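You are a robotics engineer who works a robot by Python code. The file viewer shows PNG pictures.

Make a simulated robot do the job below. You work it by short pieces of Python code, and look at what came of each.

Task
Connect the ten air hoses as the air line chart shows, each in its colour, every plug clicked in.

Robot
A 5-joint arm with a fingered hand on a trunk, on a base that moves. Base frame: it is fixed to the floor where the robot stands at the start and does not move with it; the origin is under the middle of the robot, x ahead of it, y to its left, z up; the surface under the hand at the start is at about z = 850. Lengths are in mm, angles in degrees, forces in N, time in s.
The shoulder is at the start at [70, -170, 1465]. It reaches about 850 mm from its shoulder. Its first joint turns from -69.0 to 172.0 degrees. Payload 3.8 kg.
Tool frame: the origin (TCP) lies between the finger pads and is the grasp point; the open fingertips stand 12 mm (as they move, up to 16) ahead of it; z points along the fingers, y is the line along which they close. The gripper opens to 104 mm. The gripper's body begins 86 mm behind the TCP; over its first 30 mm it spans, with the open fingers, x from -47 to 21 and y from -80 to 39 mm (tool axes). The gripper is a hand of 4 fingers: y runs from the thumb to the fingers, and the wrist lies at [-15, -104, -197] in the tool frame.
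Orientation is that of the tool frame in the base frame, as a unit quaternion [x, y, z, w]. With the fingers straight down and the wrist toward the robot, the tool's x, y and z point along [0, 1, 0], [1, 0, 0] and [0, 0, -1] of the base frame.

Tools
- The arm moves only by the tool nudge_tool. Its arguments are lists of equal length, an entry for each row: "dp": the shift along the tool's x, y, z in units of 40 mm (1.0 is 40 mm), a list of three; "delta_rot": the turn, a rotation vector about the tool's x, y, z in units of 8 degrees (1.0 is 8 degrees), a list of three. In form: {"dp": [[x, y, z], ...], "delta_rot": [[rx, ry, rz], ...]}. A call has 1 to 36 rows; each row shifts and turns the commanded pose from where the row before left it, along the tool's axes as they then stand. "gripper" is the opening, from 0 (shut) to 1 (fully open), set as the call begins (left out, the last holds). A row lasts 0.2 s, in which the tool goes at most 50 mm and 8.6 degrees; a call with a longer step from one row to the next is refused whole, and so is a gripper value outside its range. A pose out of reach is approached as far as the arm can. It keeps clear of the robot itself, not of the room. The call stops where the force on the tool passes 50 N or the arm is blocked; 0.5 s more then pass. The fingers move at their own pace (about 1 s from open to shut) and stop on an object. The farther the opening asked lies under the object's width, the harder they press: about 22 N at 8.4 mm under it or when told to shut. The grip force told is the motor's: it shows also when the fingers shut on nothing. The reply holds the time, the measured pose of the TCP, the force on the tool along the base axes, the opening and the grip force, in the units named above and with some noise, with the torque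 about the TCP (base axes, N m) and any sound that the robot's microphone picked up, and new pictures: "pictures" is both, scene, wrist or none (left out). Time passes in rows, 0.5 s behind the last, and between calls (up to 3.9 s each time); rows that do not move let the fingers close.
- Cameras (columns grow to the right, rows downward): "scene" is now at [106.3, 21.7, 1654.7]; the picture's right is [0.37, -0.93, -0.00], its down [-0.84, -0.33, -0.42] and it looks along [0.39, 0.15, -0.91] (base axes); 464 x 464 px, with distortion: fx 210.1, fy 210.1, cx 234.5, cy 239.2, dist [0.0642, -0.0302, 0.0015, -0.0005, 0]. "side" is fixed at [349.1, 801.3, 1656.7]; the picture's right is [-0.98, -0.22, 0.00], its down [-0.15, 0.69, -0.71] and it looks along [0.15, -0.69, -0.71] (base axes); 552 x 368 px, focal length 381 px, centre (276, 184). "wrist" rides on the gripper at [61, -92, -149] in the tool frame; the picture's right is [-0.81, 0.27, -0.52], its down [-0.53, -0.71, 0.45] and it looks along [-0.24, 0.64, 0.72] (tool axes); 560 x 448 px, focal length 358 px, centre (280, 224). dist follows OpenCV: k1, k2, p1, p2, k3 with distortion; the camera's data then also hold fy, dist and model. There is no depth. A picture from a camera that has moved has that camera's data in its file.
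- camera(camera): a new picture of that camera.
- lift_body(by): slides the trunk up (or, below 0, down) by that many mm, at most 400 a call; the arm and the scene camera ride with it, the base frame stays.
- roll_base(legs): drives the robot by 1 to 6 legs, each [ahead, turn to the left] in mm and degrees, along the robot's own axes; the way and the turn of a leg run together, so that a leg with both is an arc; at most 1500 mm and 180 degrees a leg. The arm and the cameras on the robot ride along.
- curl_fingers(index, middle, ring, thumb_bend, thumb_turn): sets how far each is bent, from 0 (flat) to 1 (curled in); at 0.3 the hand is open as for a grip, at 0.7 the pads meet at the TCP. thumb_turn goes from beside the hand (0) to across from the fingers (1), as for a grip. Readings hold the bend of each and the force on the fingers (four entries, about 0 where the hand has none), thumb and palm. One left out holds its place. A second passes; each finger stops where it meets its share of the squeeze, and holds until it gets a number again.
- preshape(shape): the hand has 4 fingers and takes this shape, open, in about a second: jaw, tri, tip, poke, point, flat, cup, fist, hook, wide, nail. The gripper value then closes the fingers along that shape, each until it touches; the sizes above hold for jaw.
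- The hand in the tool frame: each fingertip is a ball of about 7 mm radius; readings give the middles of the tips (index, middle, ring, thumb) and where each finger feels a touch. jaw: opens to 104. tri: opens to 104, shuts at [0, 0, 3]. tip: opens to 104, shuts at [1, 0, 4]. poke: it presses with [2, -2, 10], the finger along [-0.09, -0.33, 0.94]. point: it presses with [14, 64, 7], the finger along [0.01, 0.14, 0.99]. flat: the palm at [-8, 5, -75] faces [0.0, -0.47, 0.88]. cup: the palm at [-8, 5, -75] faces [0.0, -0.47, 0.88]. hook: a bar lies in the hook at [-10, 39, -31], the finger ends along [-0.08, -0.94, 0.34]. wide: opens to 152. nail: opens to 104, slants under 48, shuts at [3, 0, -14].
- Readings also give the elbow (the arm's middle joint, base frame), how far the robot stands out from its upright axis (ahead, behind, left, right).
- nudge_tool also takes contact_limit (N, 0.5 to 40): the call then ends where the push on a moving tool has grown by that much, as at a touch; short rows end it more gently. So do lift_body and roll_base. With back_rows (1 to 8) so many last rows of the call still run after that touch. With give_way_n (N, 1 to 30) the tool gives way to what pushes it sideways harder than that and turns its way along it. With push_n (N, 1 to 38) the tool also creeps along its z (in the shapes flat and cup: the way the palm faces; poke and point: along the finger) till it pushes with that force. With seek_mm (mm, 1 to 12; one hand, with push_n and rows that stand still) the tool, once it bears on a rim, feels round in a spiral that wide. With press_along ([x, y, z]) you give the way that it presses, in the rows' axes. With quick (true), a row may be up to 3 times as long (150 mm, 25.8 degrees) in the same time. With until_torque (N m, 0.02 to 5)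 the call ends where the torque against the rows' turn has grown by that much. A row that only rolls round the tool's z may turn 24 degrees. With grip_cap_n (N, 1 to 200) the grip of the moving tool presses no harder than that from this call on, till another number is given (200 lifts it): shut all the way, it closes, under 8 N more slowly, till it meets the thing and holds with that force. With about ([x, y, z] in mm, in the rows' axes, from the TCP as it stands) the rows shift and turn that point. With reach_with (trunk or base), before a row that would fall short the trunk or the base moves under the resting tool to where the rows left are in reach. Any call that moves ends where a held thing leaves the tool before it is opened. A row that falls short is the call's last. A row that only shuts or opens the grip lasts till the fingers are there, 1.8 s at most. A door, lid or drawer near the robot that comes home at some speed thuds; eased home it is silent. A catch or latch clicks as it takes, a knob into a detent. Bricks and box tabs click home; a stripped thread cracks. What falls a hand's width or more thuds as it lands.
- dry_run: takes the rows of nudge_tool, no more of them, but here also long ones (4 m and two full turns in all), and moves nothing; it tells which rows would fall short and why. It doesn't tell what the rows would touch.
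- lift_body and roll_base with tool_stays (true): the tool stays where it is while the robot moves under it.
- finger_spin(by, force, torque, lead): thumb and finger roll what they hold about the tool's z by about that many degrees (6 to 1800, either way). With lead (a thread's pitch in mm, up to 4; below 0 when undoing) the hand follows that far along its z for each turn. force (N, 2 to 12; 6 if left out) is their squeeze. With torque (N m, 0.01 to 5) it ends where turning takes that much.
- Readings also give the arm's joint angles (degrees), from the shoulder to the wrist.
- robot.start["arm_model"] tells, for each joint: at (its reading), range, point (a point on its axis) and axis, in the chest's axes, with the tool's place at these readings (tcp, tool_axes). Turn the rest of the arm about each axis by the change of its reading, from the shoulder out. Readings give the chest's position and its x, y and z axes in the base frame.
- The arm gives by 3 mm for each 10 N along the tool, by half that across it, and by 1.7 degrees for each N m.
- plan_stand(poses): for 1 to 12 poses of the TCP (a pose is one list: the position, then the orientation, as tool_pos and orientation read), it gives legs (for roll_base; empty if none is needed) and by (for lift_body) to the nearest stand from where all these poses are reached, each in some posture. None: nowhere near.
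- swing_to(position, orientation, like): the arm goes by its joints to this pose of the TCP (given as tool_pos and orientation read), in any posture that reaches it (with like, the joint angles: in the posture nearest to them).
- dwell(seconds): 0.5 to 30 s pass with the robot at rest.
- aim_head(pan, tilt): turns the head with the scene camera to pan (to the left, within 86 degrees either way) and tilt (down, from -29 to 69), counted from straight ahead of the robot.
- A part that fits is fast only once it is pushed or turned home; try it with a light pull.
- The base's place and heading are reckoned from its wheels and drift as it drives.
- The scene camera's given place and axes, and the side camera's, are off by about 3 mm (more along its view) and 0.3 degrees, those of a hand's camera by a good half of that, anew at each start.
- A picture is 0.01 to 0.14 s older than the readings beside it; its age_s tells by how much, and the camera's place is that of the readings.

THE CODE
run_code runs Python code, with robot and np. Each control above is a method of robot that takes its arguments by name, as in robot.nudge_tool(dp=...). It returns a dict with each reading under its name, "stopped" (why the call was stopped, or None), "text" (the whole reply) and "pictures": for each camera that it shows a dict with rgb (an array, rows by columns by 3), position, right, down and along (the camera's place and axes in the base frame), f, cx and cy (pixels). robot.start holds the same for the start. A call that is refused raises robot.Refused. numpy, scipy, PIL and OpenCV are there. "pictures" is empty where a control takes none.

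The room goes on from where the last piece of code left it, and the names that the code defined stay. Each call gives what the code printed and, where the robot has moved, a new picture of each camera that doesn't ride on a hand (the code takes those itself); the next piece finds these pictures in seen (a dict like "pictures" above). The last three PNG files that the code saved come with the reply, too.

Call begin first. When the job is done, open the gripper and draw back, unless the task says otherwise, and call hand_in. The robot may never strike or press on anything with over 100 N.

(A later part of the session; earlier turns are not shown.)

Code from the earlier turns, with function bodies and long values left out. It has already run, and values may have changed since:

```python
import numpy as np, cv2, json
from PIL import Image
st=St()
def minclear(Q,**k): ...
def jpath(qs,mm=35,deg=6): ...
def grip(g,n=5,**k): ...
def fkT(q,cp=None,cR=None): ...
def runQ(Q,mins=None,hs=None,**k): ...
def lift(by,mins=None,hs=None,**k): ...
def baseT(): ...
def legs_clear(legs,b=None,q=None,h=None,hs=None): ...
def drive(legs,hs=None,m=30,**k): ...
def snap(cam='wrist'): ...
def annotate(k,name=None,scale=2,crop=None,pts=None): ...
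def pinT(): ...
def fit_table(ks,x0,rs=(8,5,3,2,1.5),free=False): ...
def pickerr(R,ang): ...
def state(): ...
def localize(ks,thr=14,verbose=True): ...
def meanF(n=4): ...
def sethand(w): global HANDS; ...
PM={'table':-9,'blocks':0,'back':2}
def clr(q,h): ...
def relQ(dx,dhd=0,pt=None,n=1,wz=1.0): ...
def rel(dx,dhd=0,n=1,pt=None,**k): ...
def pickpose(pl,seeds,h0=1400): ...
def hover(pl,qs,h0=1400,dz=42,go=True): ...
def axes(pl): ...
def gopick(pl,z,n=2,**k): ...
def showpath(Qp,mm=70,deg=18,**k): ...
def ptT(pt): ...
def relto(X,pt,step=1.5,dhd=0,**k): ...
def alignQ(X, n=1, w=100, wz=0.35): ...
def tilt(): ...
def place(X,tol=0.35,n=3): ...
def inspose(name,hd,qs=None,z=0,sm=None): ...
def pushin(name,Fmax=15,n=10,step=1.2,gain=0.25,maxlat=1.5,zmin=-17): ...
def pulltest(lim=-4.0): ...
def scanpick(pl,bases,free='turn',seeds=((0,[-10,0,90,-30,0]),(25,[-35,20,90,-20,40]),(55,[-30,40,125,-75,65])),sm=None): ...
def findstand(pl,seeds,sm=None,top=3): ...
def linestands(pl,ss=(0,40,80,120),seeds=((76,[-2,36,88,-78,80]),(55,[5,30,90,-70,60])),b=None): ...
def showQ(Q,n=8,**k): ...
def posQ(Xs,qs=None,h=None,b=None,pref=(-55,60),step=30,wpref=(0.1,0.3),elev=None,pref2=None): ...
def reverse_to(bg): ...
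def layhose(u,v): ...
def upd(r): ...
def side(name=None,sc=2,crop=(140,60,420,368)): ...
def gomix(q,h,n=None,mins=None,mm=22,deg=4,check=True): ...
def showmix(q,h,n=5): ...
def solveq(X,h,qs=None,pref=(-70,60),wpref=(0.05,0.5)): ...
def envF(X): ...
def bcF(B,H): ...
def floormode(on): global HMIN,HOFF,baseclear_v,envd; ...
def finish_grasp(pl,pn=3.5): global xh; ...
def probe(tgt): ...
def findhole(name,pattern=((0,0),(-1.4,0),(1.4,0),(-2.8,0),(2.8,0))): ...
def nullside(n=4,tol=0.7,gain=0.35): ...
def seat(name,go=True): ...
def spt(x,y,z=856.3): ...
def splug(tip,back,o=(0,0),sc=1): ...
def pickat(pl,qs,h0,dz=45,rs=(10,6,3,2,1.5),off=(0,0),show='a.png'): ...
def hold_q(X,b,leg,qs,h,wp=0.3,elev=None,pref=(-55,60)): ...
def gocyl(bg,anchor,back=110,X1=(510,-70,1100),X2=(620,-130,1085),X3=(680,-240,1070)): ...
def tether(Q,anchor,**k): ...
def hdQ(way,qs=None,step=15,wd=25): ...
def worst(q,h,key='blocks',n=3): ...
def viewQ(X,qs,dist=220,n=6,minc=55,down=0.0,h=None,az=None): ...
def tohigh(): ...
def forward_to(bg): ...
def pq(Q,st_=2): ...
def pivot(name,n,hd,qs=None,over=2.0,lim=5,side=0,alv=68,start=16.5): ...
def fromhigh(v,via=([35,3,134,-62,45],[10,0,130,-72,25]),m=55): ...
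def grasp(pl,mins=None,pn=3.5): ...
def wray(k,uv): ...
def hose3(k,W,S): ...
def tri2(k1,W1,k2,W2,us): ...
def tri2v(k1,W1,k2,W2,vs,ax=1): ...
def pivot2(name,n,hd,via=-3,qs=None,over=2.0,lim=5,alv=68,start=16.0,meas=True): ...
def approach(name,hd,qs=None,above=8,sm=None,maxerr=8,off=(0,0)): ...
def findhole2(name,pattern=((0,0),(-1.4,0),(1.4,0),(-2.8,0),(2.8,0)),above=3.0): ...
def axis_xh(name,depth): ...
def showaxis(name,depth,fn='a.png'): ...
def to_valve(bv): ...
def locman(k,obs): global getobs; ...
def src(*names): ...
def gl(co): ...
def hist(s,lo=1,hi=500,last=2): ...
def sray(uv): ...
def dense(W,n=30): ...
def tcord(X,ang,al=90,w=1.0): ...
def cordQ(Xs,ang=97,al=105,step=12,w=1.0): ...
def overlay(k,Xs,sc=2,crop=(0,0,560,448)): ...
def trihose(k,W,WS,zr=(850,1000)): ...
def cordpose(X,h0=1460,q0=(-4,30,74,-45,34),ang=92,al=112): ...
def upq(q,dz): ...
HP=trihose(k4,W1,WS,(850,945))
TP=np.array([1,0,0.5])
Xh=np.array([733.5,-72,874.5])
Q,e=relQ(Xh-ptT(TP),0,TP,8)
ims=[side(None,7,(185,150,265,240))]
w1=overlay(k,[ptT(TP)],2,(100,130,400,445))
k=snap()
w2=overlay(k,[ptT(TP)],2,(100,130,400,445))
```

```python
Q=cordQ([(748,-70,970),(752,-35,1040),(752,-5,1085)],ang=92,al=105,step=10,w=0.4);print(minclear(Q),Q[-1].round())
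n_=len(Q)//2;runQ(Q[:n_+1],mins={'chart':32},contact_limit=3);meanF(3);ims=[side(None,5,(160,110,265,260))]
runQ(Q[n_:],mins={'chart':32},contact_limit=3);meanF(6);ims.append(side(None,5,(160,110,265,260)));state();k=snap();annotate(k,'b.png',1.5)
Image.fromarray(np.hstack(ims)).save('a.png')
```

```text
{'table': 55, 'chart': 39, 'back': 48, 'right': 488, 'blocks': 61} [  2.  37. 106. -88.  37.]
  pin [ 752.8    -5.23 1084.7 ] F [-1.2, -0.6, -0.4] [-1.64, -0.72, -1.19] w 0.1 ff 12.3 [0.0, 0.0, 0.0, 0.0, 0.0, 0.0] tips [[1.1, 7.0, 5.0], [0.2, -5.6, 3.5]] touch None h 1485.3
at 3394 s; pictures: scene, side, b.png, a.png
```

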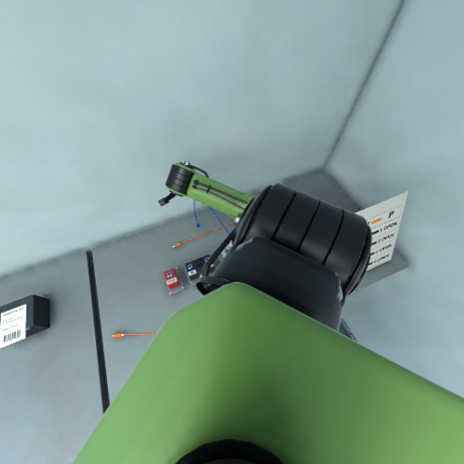

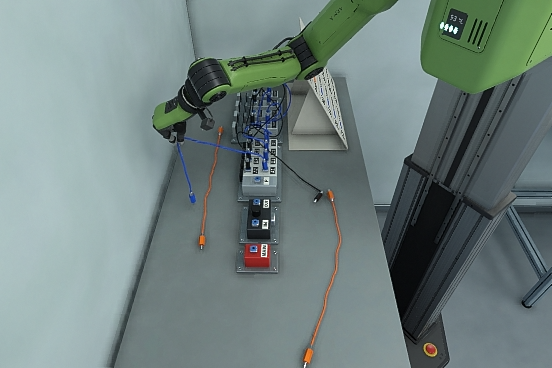

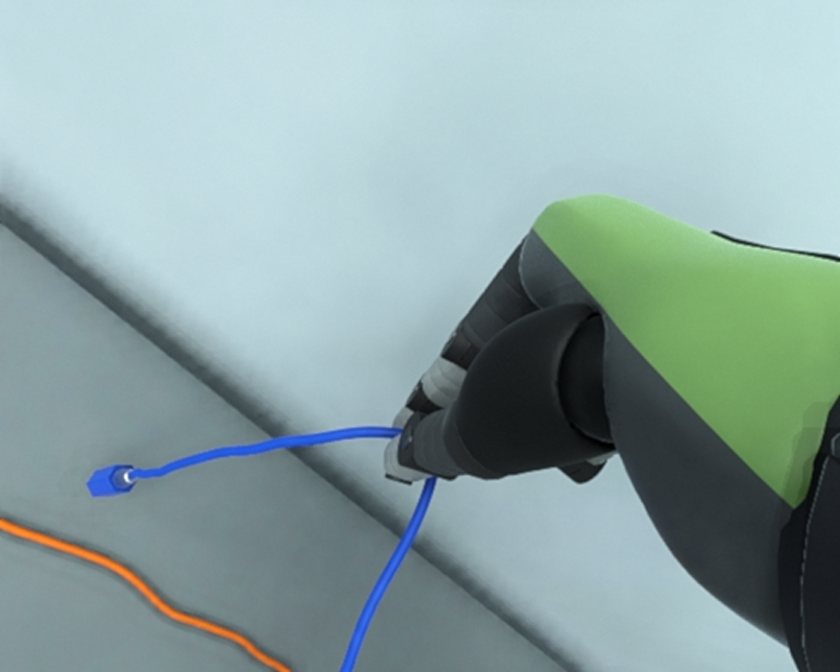

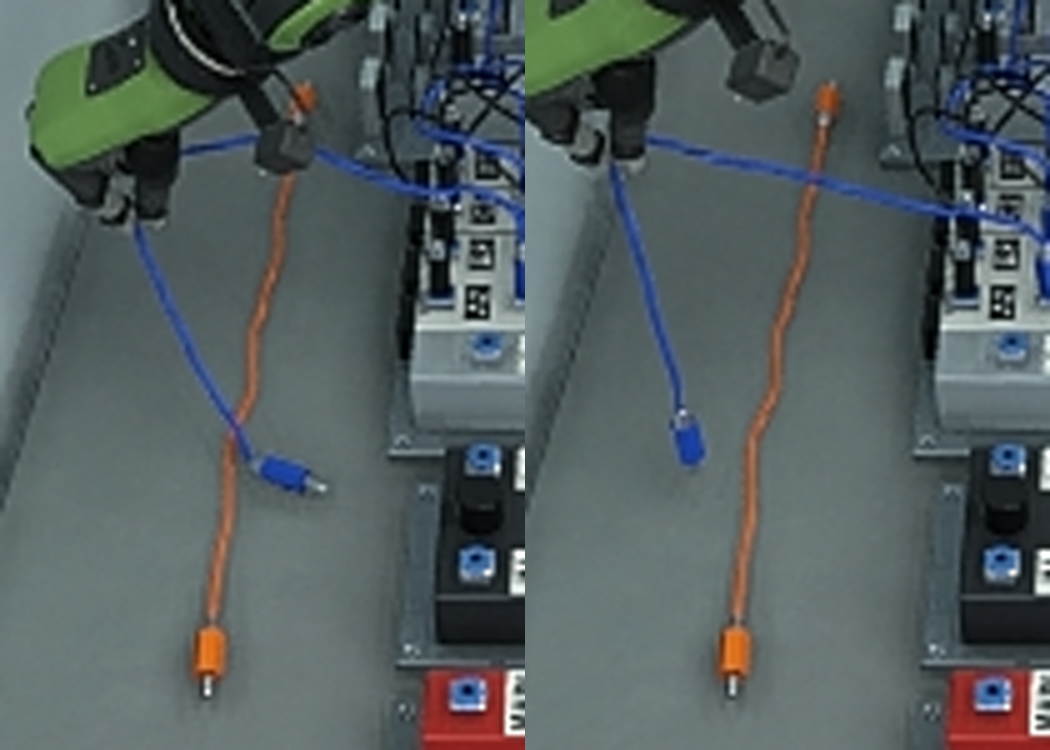

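```python
def tri_pt(k,uv,uvs):
    o1,d1=wray(k,uv);o2,d2=sray(uvs);t=np.linalg.lstsq(np.c_[d1,-d2],o2-o1,rcond=None)[0];return (o1+d1*t[0]+o2+d2*t[1])/2,np.linalg.norm(o1+d1*t[0]-o2-d2*t[1])
print(tri_pt(k,(110/1.5,480/1.5),((688-525)/5+160,442/5+110)),tri_pt(k,(130/1.5,477/1.5),((681-525)/5+160,412/5+110)))
Q=cordQ([(756,5,1060)],ang=92,al=105,step=4,w=0.4);runQ(Q,mins={'chart':32},contact_limit=3);print(meanF(6),pinT());k=snap();annotate(k,'b.png',1.5);side('a.png',7,(160,110,265,260));
```

```text
(array([740.25,  19.33, 898.57]), np.float64(1.5474780278658993)) (array([740.25,  18.25, 920.82]), np.float64(2.4988156172579417))
[-0.71 -0.29 -0.27] [ 756.51    5.73 1060.62]
at 3398 s; pictures: scene, side, b.png, a.png
```

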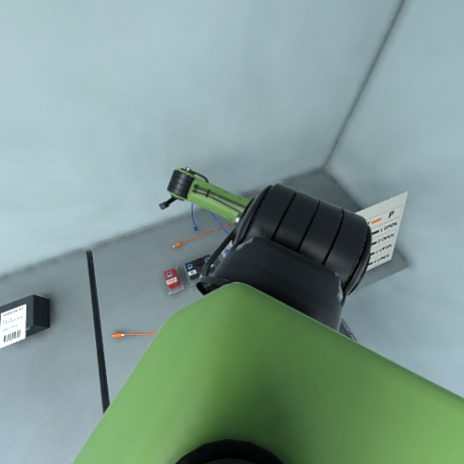

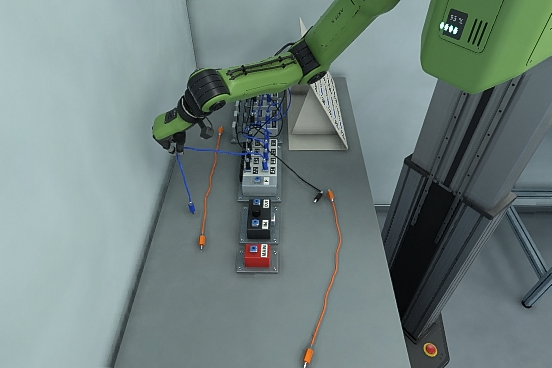

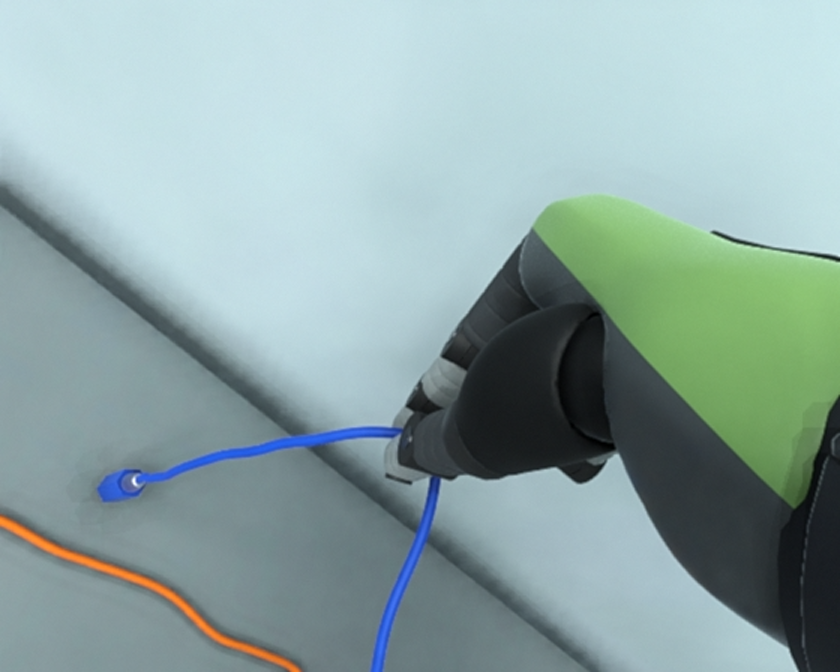

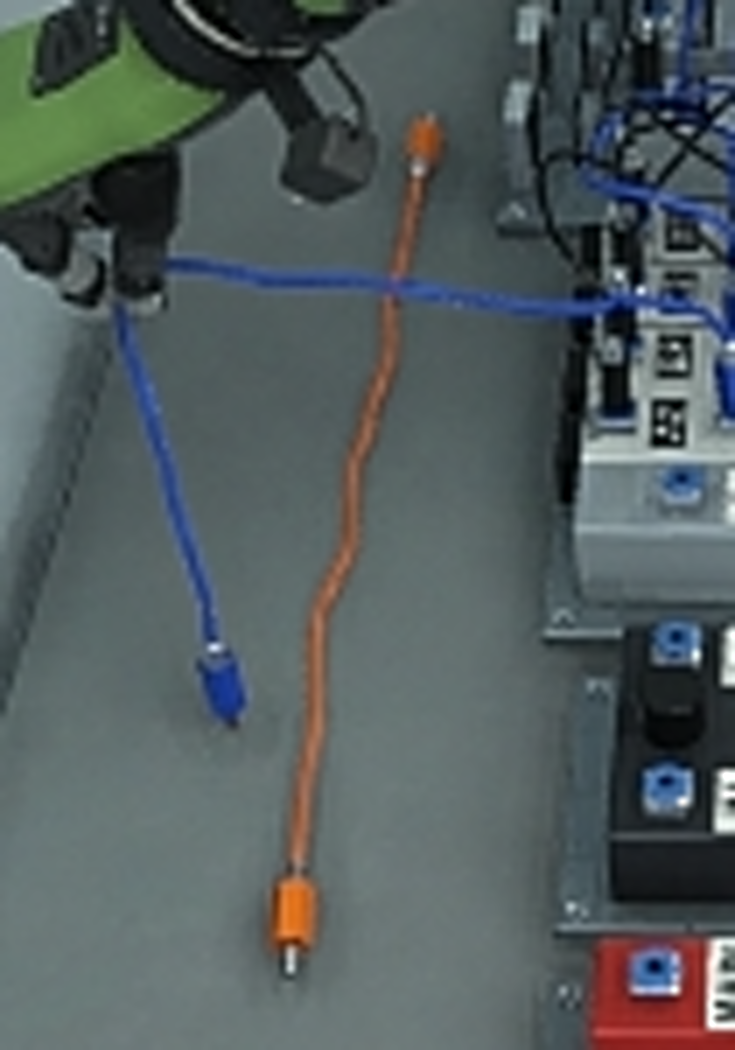

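```python
Q=cordQ([(753,-38,1043),(750,-70,1010)],ang=92,al=105,step=5,w=0.4);print(minclear(Q));runQ(Q,mins={'chart':30},contact_limit=3);print(meanF(3),pinT());ims=[side(None,6,(160,110,265,260))]
Q=cordQ([(748,-88,970),(746,-92,935)],ang=92,al=105,step=5,w=0.4);print(minclear(Q));runQ(Q,mins={'chart':30},contact_limit=3);print(meanF(3),pinT());ims.append(side(None,6,(160,110,265,260)))
Image.fromarray(np.hstack(ims)).save('a.png');k=snap();annotate(k,'b.png',1.5)
```

```text
{'table': 152, 'chart': 49, 'back': 43, 'right': 481, 'blocks': 129}
[ 0.21 -0.14  0.  ] [ 749.79  -68.83 1008.67]
{'table': 77, 'chart': 45, 'back': 50, 'right': 479, 'blocks': 79}
[ 0.21 -0.39  0.05] [745.75 -93.85 935.19]
at 3407 s; pictures: scene, side, a.png, b.png
```

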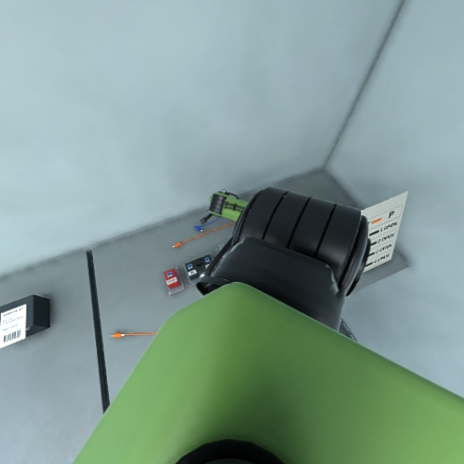

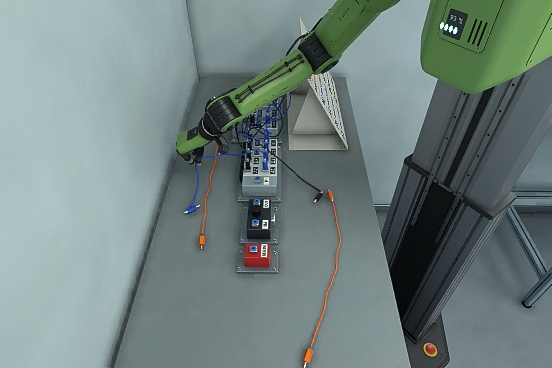

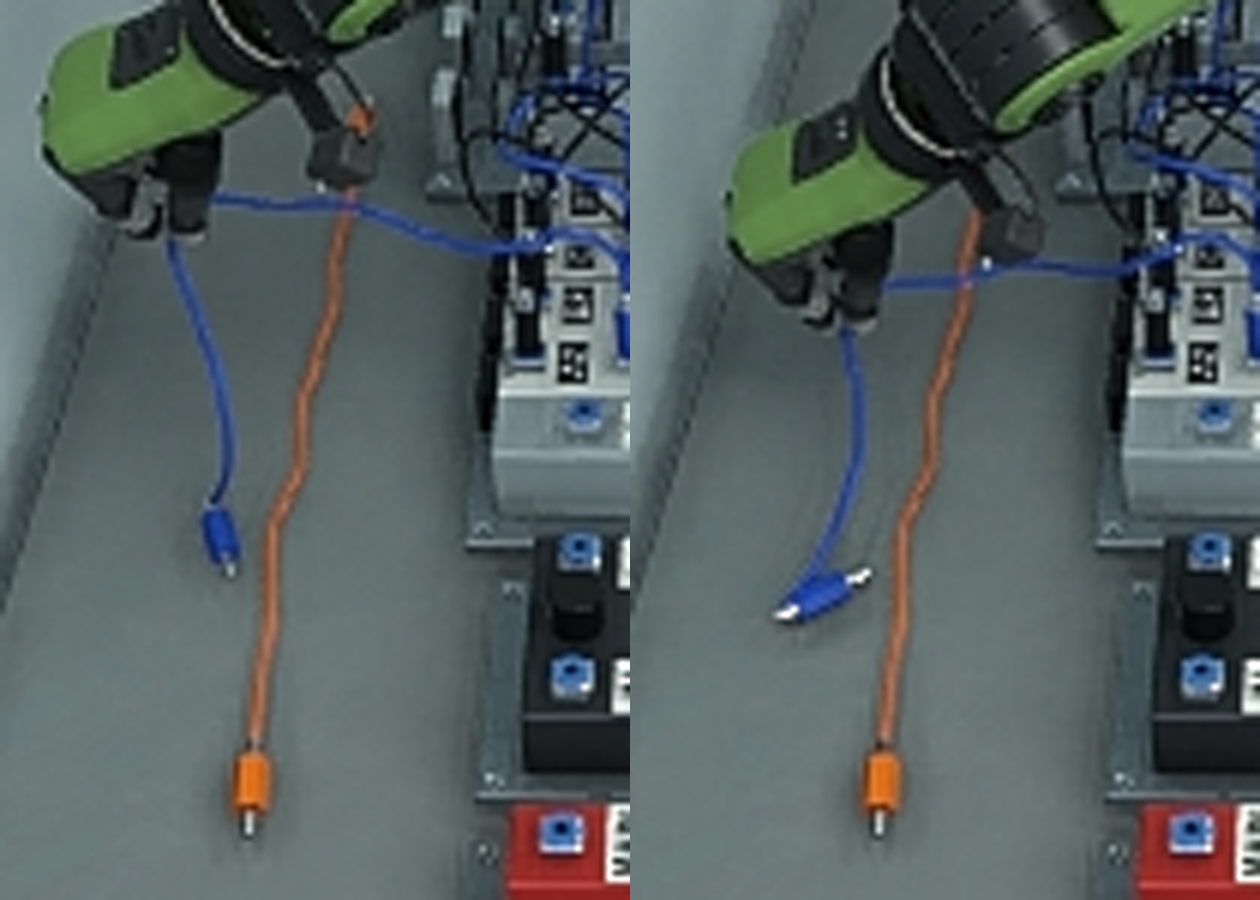

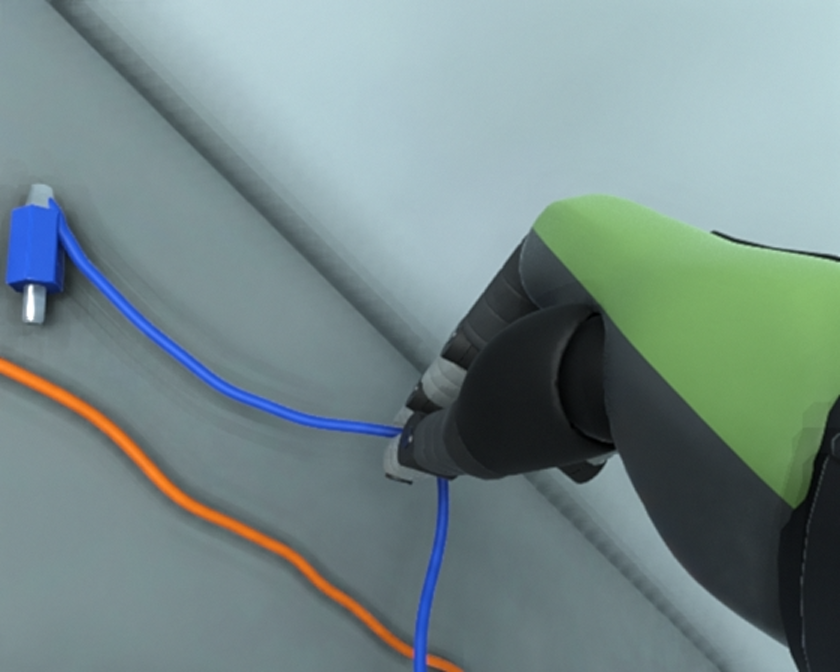

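```python
for Xe in [(765,-150,925),(765,-175,915),(770,-190,910)]:
    Q=cordQ([(760,-120,945),Xe],ang=92,al=105,step=6,w=0.15);p_,R_=fkT(Q[-1]);print(minclear(Q),Q[-1].round(),(p_+R_@TP).round(),pickerr(R_,92))
for p_ in ([748,15,95.],[748,-5,95.],[745,-20,100.]):
    o=pickpose(np.array(p_),[[0,28,80,-55,45]],1400);print(p_,o['q'].round(),round(o['h']),round(o['err'],1),o['cl'])
    scanpick(np.array(p_),[baseT()[:2]],seeds=((35,[0,28,80,-55,45]),(25,[10,20,70,-45,30])))
```

```text
{'table': 66, 'chart': 40, 'back': 40, 'right': 470, 'blocks': 74} [ -9.  40.  73. -44.  23.] [ 767. -158.  913.] {'al': np.float64(119.6), 'tilt': np.float64(4.1), 'yaw': np.float64(16.2)}
{'table': 56, 'chart': 39, 'back': 39, 'right': 469, 'blocks': 66} [ -8.  40.  69. -44.  25.] [ 765. -184.  903.] {'al': np.float64(120.0), 'tilt': np.float64(5.1), 'yaw': np.float64(12.0)}
{'table': 44, 'chart': 39, 'back': 38, 'right': 468, 'blocks': 38} [ -6.  39.  65. -39. -17.] [ 775. -201.  902.] {'al': np.float64(137.0), 'tilt': np.float64(24.6), 'yaw': np.float64(39.5)}
[748, 15, 95.0] [ -1.  26.  75. -47.  42.] 1440 3.7 {'table': -2, 'chart': 56, 'back': 52, 'right': 555, 'blocks': 50}
[131.  61.  22.] 0.0 [ 13.  11.  69. -46.  18.] 1427 0.0 5 [-1, 94, 52, 591, 51] 44.0
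[131.  61.  23.] 0.0 [ 13.  11.  67. -44.  19.] 1438 0.0 5 [-1, 95, 52, 591, 51] 44.0
[748, -5, 95.0] [ -2.  28.  75. -47.  43.] 1440 5.3 {'table': -2, 'chart': 46, 'back': 52, 'right': 543, 'blocks': 50}
[131.  61.  15.] 0.0 [ 16.   7.  67. -46.  11.] 1420 0.0 5 [-1, 97, 52, 588, 51] 44.0
[131.  61.  15.] 0.0 [ 16.   6.  67. -47.  10.] 1418 0.0 5 [-1, 96, 52, 588, 51] 44.0
[745, -20, 100.0] [ -4.  29.  76. -46.  41.] 1440 8.8 {'table': -2, 'chart': 37, 'back': 55, 'right': 532, 'blocks': 47}
[131.  61.   3.] 0.0 [ 23.  -5.  86. -72.  -7.] 1281 0.1 10 [-2, 107, 55, 567, 25] 44.0
[131.  61.   2.] 0.0 [ 22.  -5.  84. -70.  -7.] 1291 0.1 10 [-2, 108, 55, 566, 29] 44.0
at 3407 s; pictures: none, as the robot has not moved
```

```python
Q=cordQ([(758,-120,935),(762,-160,915)],ang=92,al=105,step=5,w=0.15);print(minclear(Q));runQ(Q,mins={'chart':30},contact_limit=3);print(meanF(3),ptT(TP))
side('a.png',6,(160,110,265,260));k=snap();annotate(k,'b.png',1.5)
```

```text
{'table': 56, 'chart': 40, 'back': 40, 'right': 478, 'blocks': 75}
[-1.27  0.62  0.65] [ 762.31 -166.82  901.4 ]
at 3413 s; pictures: scene, side, a.png, b.png
```

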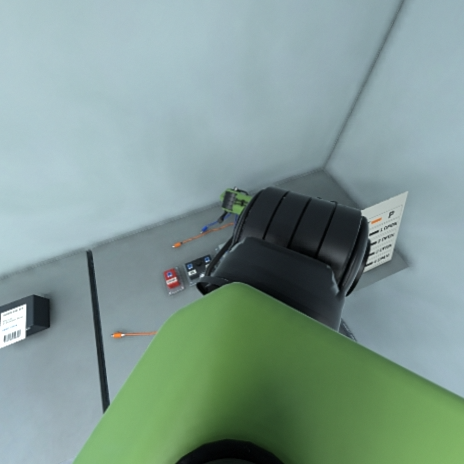

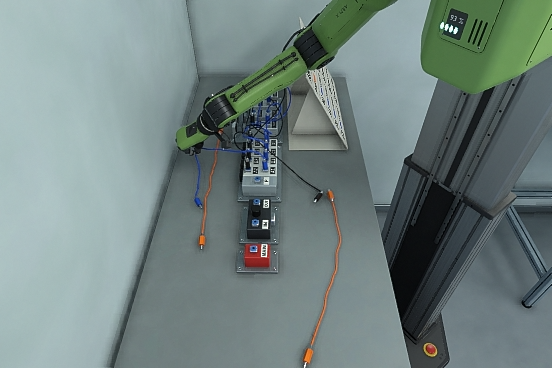

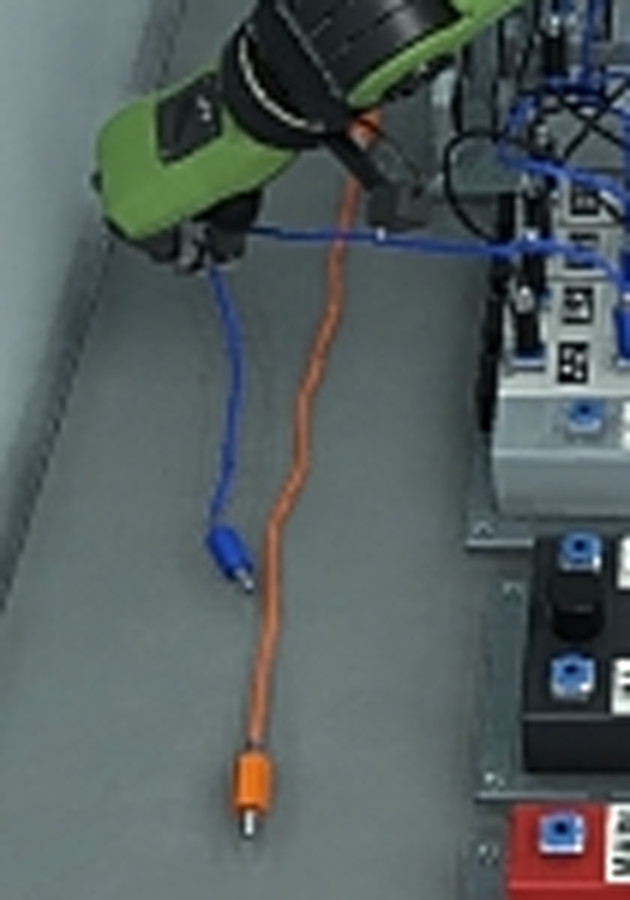

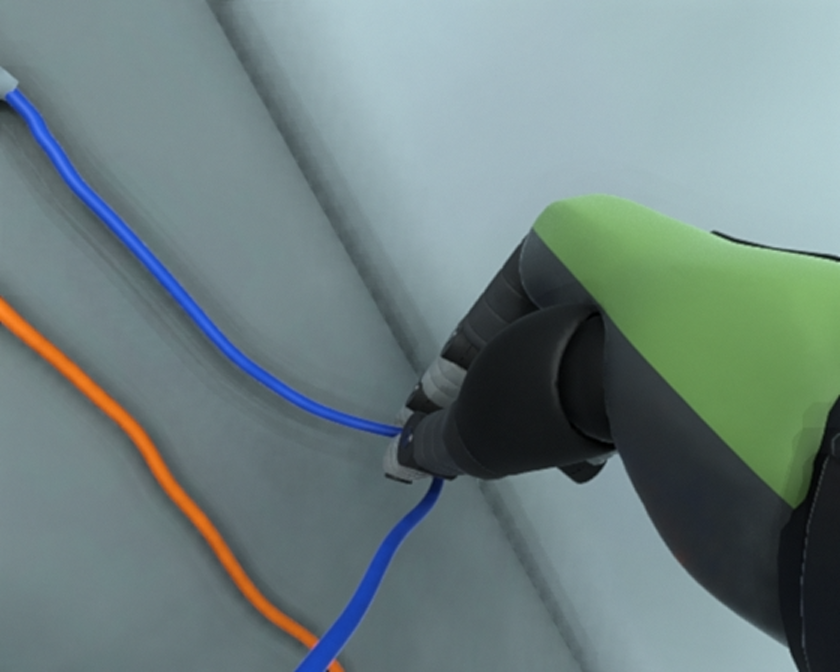

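```python
Q=cordQ([(750,-192,912)],ang=92,al=105,step=4,w=0.15);print(minclear(Q),Q[-1].round());runQ(Q,mins={'chart':30},contact_limit=2.5);print(meanF(3),ptT(TP))
side('a.png',8,(170,130,250,230));k=snap();annotate(k,'b.png',1.5)
```

```text
{'table': 53, 'chart': 39, 'back': 40, 'right': 479, 'blocks': 70} [ -8.  40.  68. -52.  43.]
[-1.24  1.11  0.36] [ 748.88 -199.46  899.59]
at 3416 s; pictures: scene, side, a.png, b.png
```

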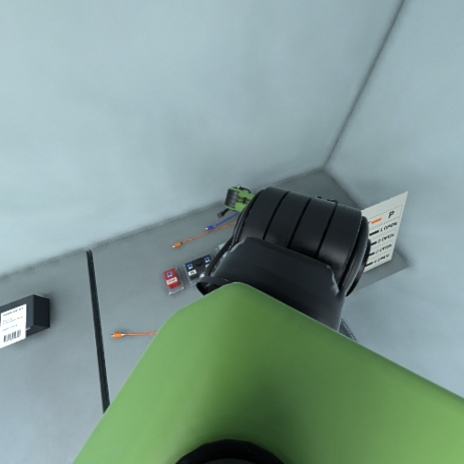

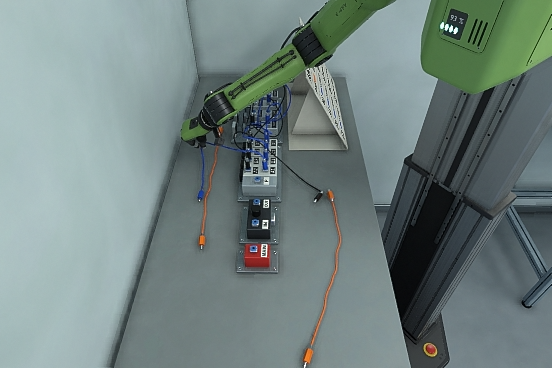

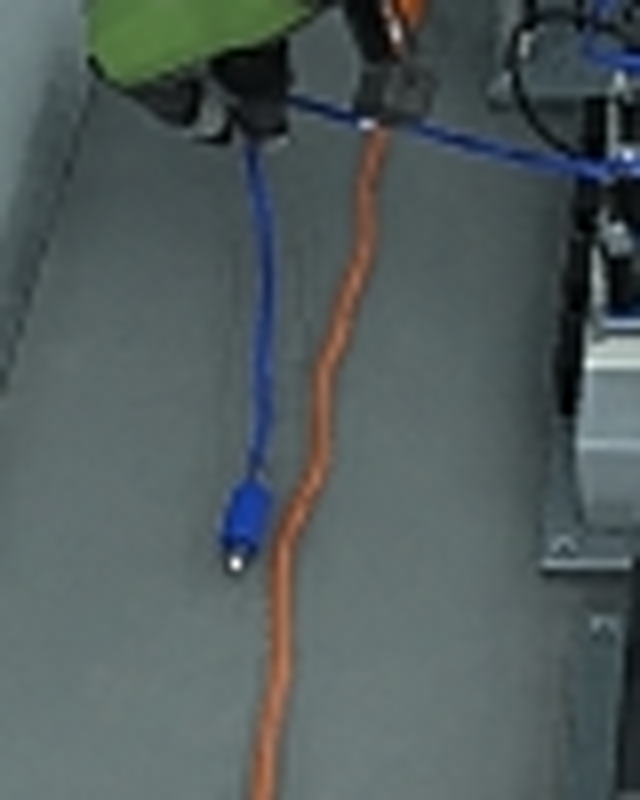

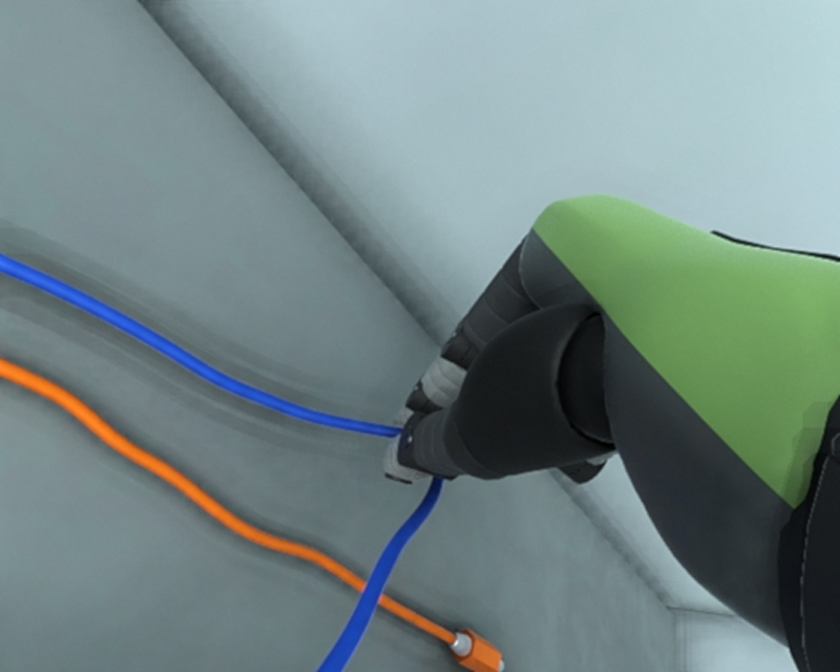

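```python
Q=cordQ([(742,-190,905)],ang=92,al=105,step=3,w=0.15);runQ(Q,mins={'chart':30},contact_limit=2.5);print(meanF(3),ptT(TP))
grip(0.25,7);sethand(29);ims=[side(None,6,(170,120,260,240))]
Q=cordQ([(744,-190,950),(735,-150,1000),(700,-80,1040)],ang=92,al=105,step=8,w=0.15);print(minclear(Q));runQ(Q,mins={'chart':30},contact_limit=2.5);print(meanF(3));ims.append(side(None,6,(170,120,260,240)))
Image.fromarray(np.hstack(ims)).save('a.png');k=snap();annotate(k,'b.png',1.5)
```

```text
[-0.93  0.16  0.13] [ 740.22 -197.6   891.8 ]
{'table': 44, 'chart': 40, 'back': 50, 'right': 421, 'blocks': 58}
[ 0.01 -0.07  0.07]
at 3429 s; pictures: scene, side, a.png, b.png
```

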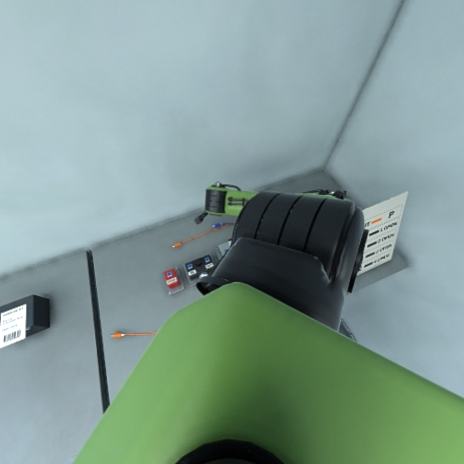

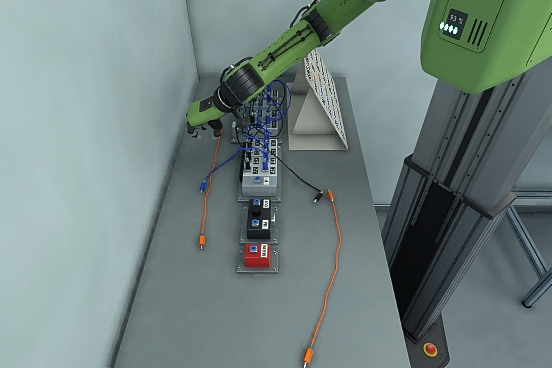

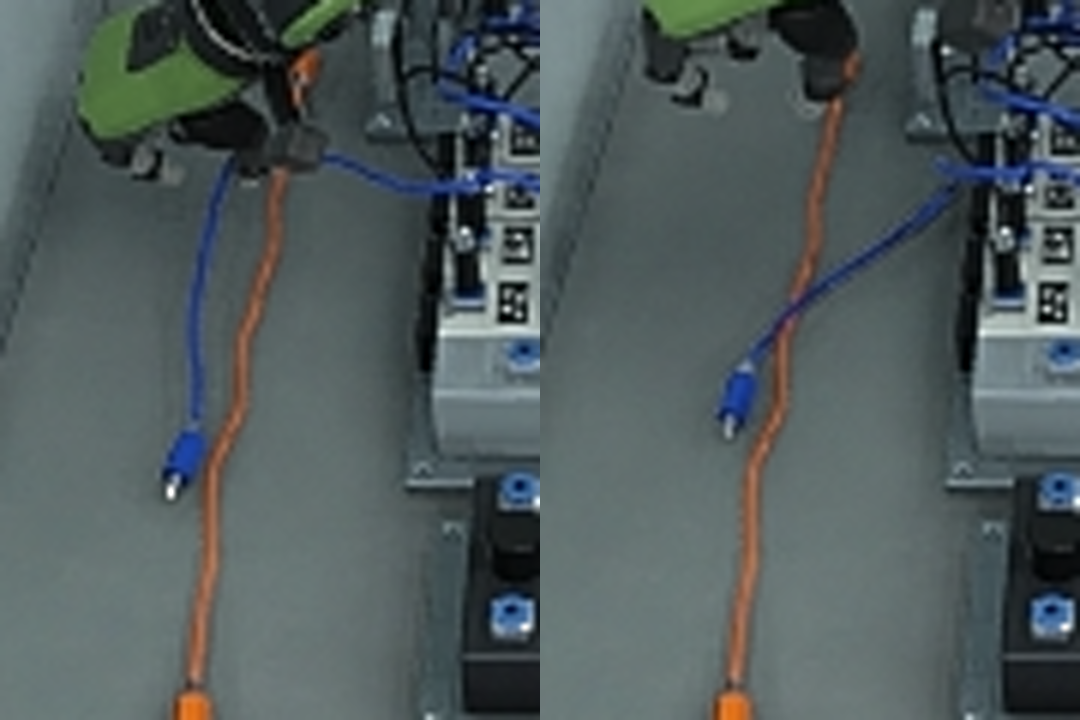

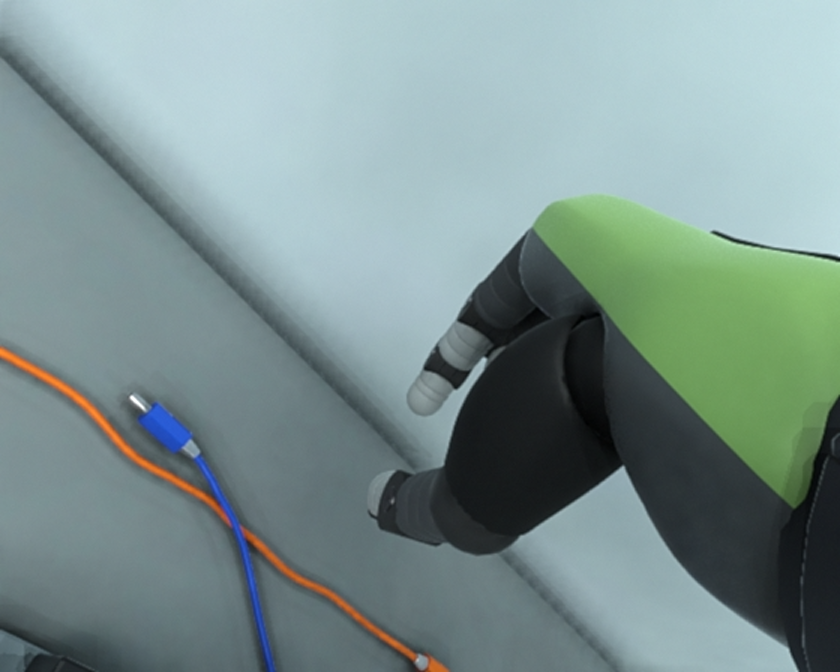

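```python
r=upd(robot.preshape(shape='nail'));grip(0.215,6);sethand(22);state()
def wplug(k,tip,back,sc=1.5):
    def g(uv): o_,d_=wray(k,np.array(uv)/sc);return o_+d_*(856.3-o_[2])/d_[2]
    a,b=g(tip),g(back);d=(a-b)/np.linalg.norm(a-b);c=(a+b)/2-d;return np.array([c[0],c[1],np.degrees(np.arctan2(d[1],d[0]))])
pl=wplug(k,(131,396),(197,456));print(pl);x,info,im=fit_table([k],pl,rs=(6,3,2,1.5));print(x,info['inl']);pl=x[:3].copy()
for uv in [(100,420),(135,458),(180,482),(215,505)]: o_,d_=wray(k,np.array(uv)/1.5);print((o_+d_*(852.5-o_[2])/d_[2]).round())
for d_ in ([0,0,0],[20,0,0]):
    print(d_);o=pickpose(pl+d_,[[0,28,80,-55,45]],1400);print(o['q'].round(),round(o['h']),round(o['err'],1),o['cl'])
    scanpick(pl+d_,[baseT()[:2]],seeds=((30,[0,28,80,-55,45]),(15,[10,20,70,-45,30])),sm={'chart':45})
```

```text
pin [ 699.59  -80.07 1040.76] F [-0.5, -0.1, -0.2] [-0.1, 0.07, 0.15] w 22.3 ff 0.0 [0.0, 0.0, 0.0, 0.0, 0.0, 0.0] tips [[3.4, 17.8, -13.9], [1.9, -18.7, -14.8]] touch None h 1485.3
[730.11 -67.95  85.85]
[730.09 -67.24  85.86 856.28   0.     0.06] 0.76
[714. -40. 852.]
[709. -65. 852.]
[713. -93. 852.]
[ 714. -118.  852.]
[0, 0, 0]
[ -7.  32.  77. -51.  54.] 1440 10.9 {'table': -6, 'chart': 22, 'back': 63, 'right': 512, 'blocks': 33}
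[131.  61.  16.] 0.0 [  9.  13.  78. -53.  22.] 1401 0.0 -4 [-1, 58, 66, 548, 29] 44.0
[131.  61.  19.] 0.0 [  8.  15.  69. -44.  26.] 1445 0.0 -4 [-1, 61, 66, 547, 29] 44.0
[20, 0, 0]
[ -3.  32.  73. -50.  52.] 1440 10.1 {'table': -5, 'chart': 27, 'back': 43, 'right': 523, 'blocks': 53}
[131.  61.  15.] 0.0 [ 14.  12.  72. -51.  20.] 1404 0.0 -4 [-1, 61, 46, 556, 49] 44.0
[131.  61.  17.] 0.0 [ 13.  14.  65. -44.  22.] 1438 0.0 -4 [-1, 66, 46, 557, 49] 44.0
at 3433 s; pictures: scene, side
```

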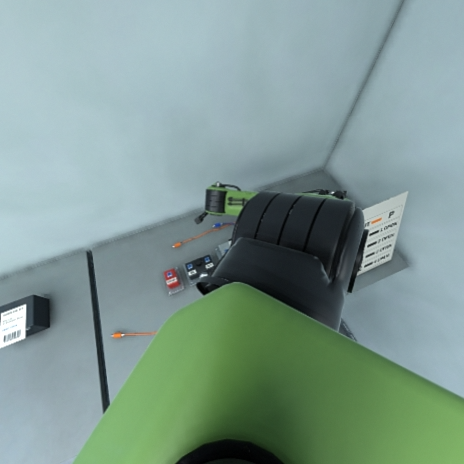

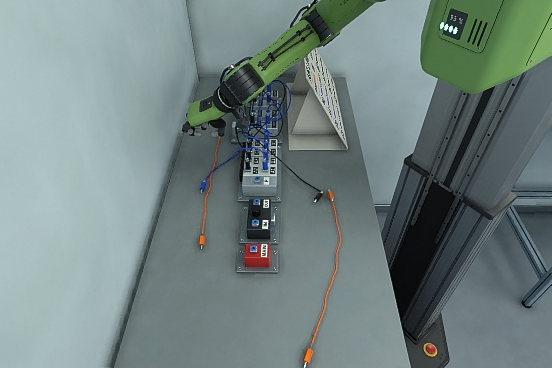

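```python
Q=posQ([(680,20,1080),(640,120,1120)],pref=(-60,40));print(minclear(Q));runQ(jpath(list(Q),25,5),mins={'chart':35})
lg=[[0.,-10.5]];print(legs_clear(lg));drive(lg)
Q=posQ([(620,150,1120)],pref=(-60,20));print(minclear(Q));runQ(jpath(list(Q),25,5),mins={'chart':35})
lg=[[0.,float(17-baseT()[2])]];print(legs_clear(lg));drive(lg)
v=viewQ([600,20,900],st.q,dist=260,minc=75);P_=jpath([st.q,v],25,5);print(minclear(P_))
if min(minclear(P_).values())>45: runQ(P_);meanF(3);k=snap();localize([k]);annotate(k,'a.png',1.5);print(baseT())
```

```text
{'table': 182, 'chart': 62, 'back': 98, 'right': 429, 'blocks': 108}
{'table': 251.95542582594726, 'chart': 62.92740595409819, 'back': 160.54709909940993, 'right': 431.46957014004374, 'blocks': 175.86512087994342, 'base': 43.73983924557086}
t 3437.9 stop None | T [ 647.84   28.02 1104.84] q [-20.5  33.  128.6 -50.   40.2] h 1484.4 F [0.5, 1.1, -0.1] w 22.3 ff 0.0 
   base [128.86  64.6   28.02]
{'table': 242, 'chart': 79, 'back': 166, 'right': 431, 'blocks': 170}
{'table': 241.2245448902263, 'chart': 159.9261296671143, 'back': 178.9433089754831, 'right': 582.3221814447306, 'blocks': 172.44800216097764, 'base': 41.58108865607409}
t 3441.5 stop None | T [ 632.28   57.76 1106.24] q [-12.4   1.7 126.4 -51.7  20. ] h 1484.0 F [0.7, -0.6, 0.1] w 22.3 ff 0.1 
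   base [130.49  62.81  17.22]
view [-11.   9. 117. -66. -21.] cam [ 468.    3. 1124.] pin [ 600.  -32. 1016.] 0.4 [157, 115, 203, 538, 75]
{'table': 157, 'chart': 115, 'back': 182, 'right': 538, 'blocks': 75}
localize n 3 shift [-0.67  0.43 -0.07 -0.  ] rms 0.08 dz 0.24
[129.86  63.76  17.15]
at 3446 s; pictures: scene, side, a.png
```

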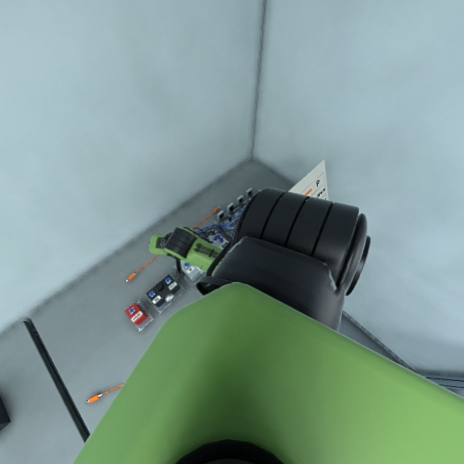

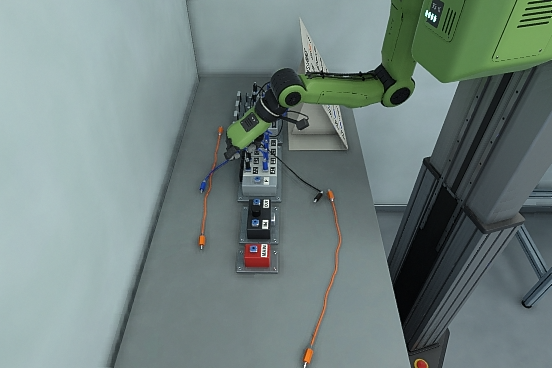

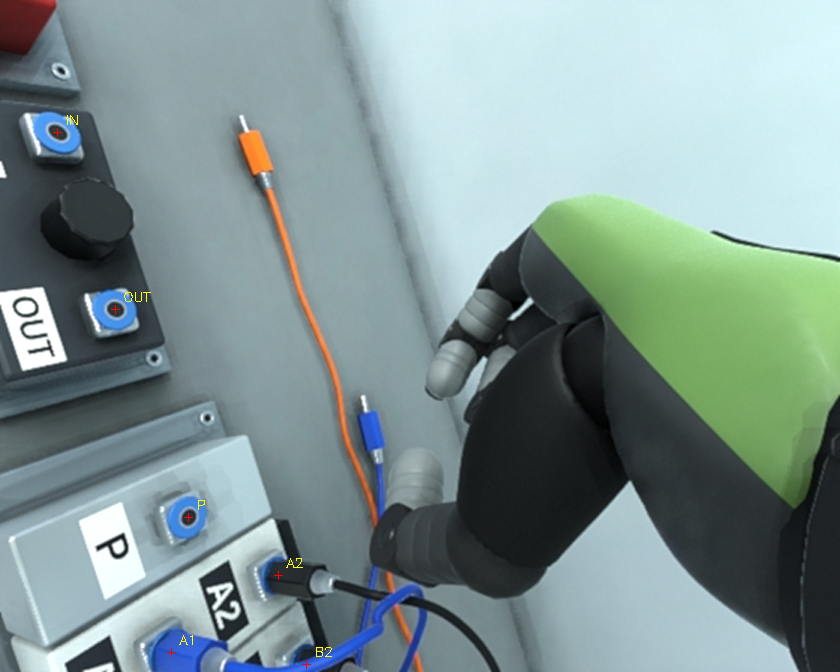

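```python
q,h=hover(pl,[9,13,78,-53,22],1410,go=False);lift(1485-st.cp[2])
P_=jpath([st.q,[0,12,104,-62,10],q],20,4);print(minclear(P_));runQ(P_,mins={'blocks':25,'table':30,'chart':35});lift(h+46-st.cp[2],mins=PM);meanF(3)
k=snap();x,info,im=fit_table([k],pl,rs=(8,5,3,2,1.5));print(x,info['inl']);Image.fromarray(im).save('a.png');annotate(k,'b.png',1.5)
```

```text
final [  9.46  13.92  71.32 -46.38  23.26] 1432 {'al': 90.0, 'tilt': 0.0, 'yaw': -0.1} {'table': -2, 'chart': 64, 'back': 66, 'right': 551, 'blocks': 29} err 0.0
{'table': 51, 'chart': 66, 'back': 71, 'right': 538, 'blocks': 46}
[730.52 -67.52  85.25 856.3   -0.    -0.27] 0.87
at 3451 s; pictures: scene, side, a.png, b.png
```

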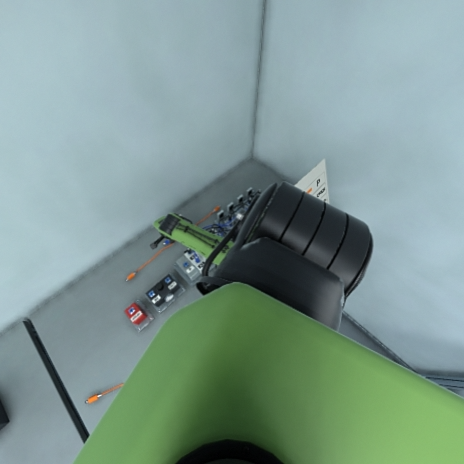

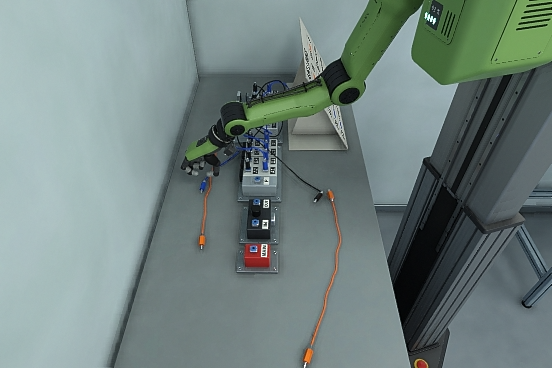

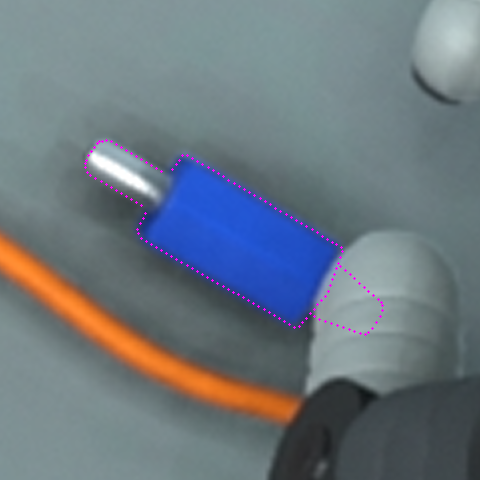

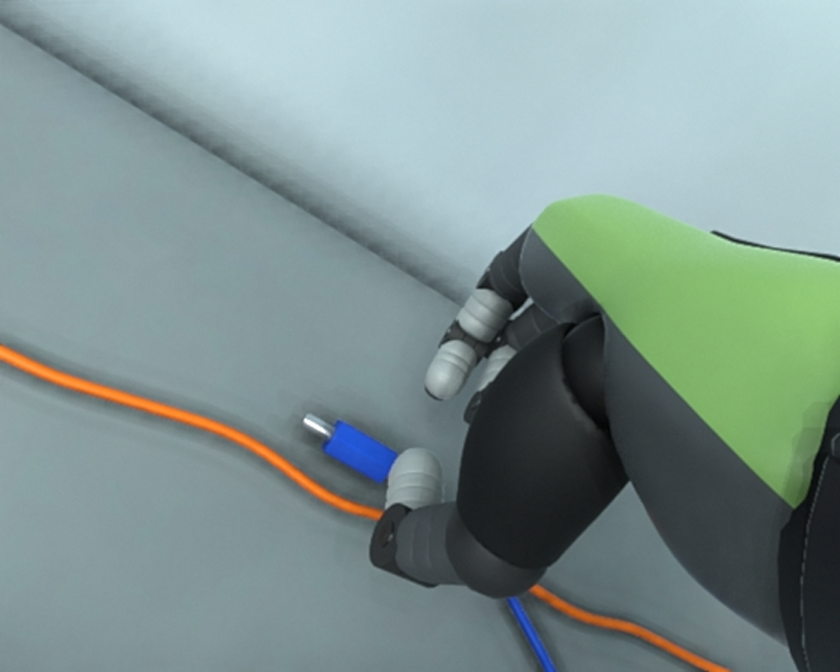

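```python
pl=x[:3].copy();xd,yd=axes(pl);p1=pl.copy();p1[:2]-=2*xd
gopick(p1,pinT()[2],1);lift(872-pinT()[2],mins=PM);gopick(p1,863,6,contact_limit=2.5);print(st.r['stopped'],pinT())
p2=p1.copy();p2[:2]+=22*yd;gopick(p2,863,12,contact_limit=3);print(st.r['stopped'],pinT(),meanF(3))
p3=p2.copy();p3[:2]-=4*yd;gopick(p3,864,2);lift(38,mins=PM);meanF(3)
k=snap();x,info,im=fit_table([k],np.r_[pl[:2]+18*yd,pl[2]],rs=(10,6,3,2,1.5));print(x,info['inl']);Image.fromarray(im).save('a.png');annotate(k,'b.png',1.5)
```

```text
None [729.45 -70.05 863.  ]
None [753.28 -71.72 862.16] [0.34 0.13 0.09]
[749.56 -67.61  72.07 856.29   0.04  -0.27] 0.9
at 3461 s; pictures: scene, side, a.png, b.png
```

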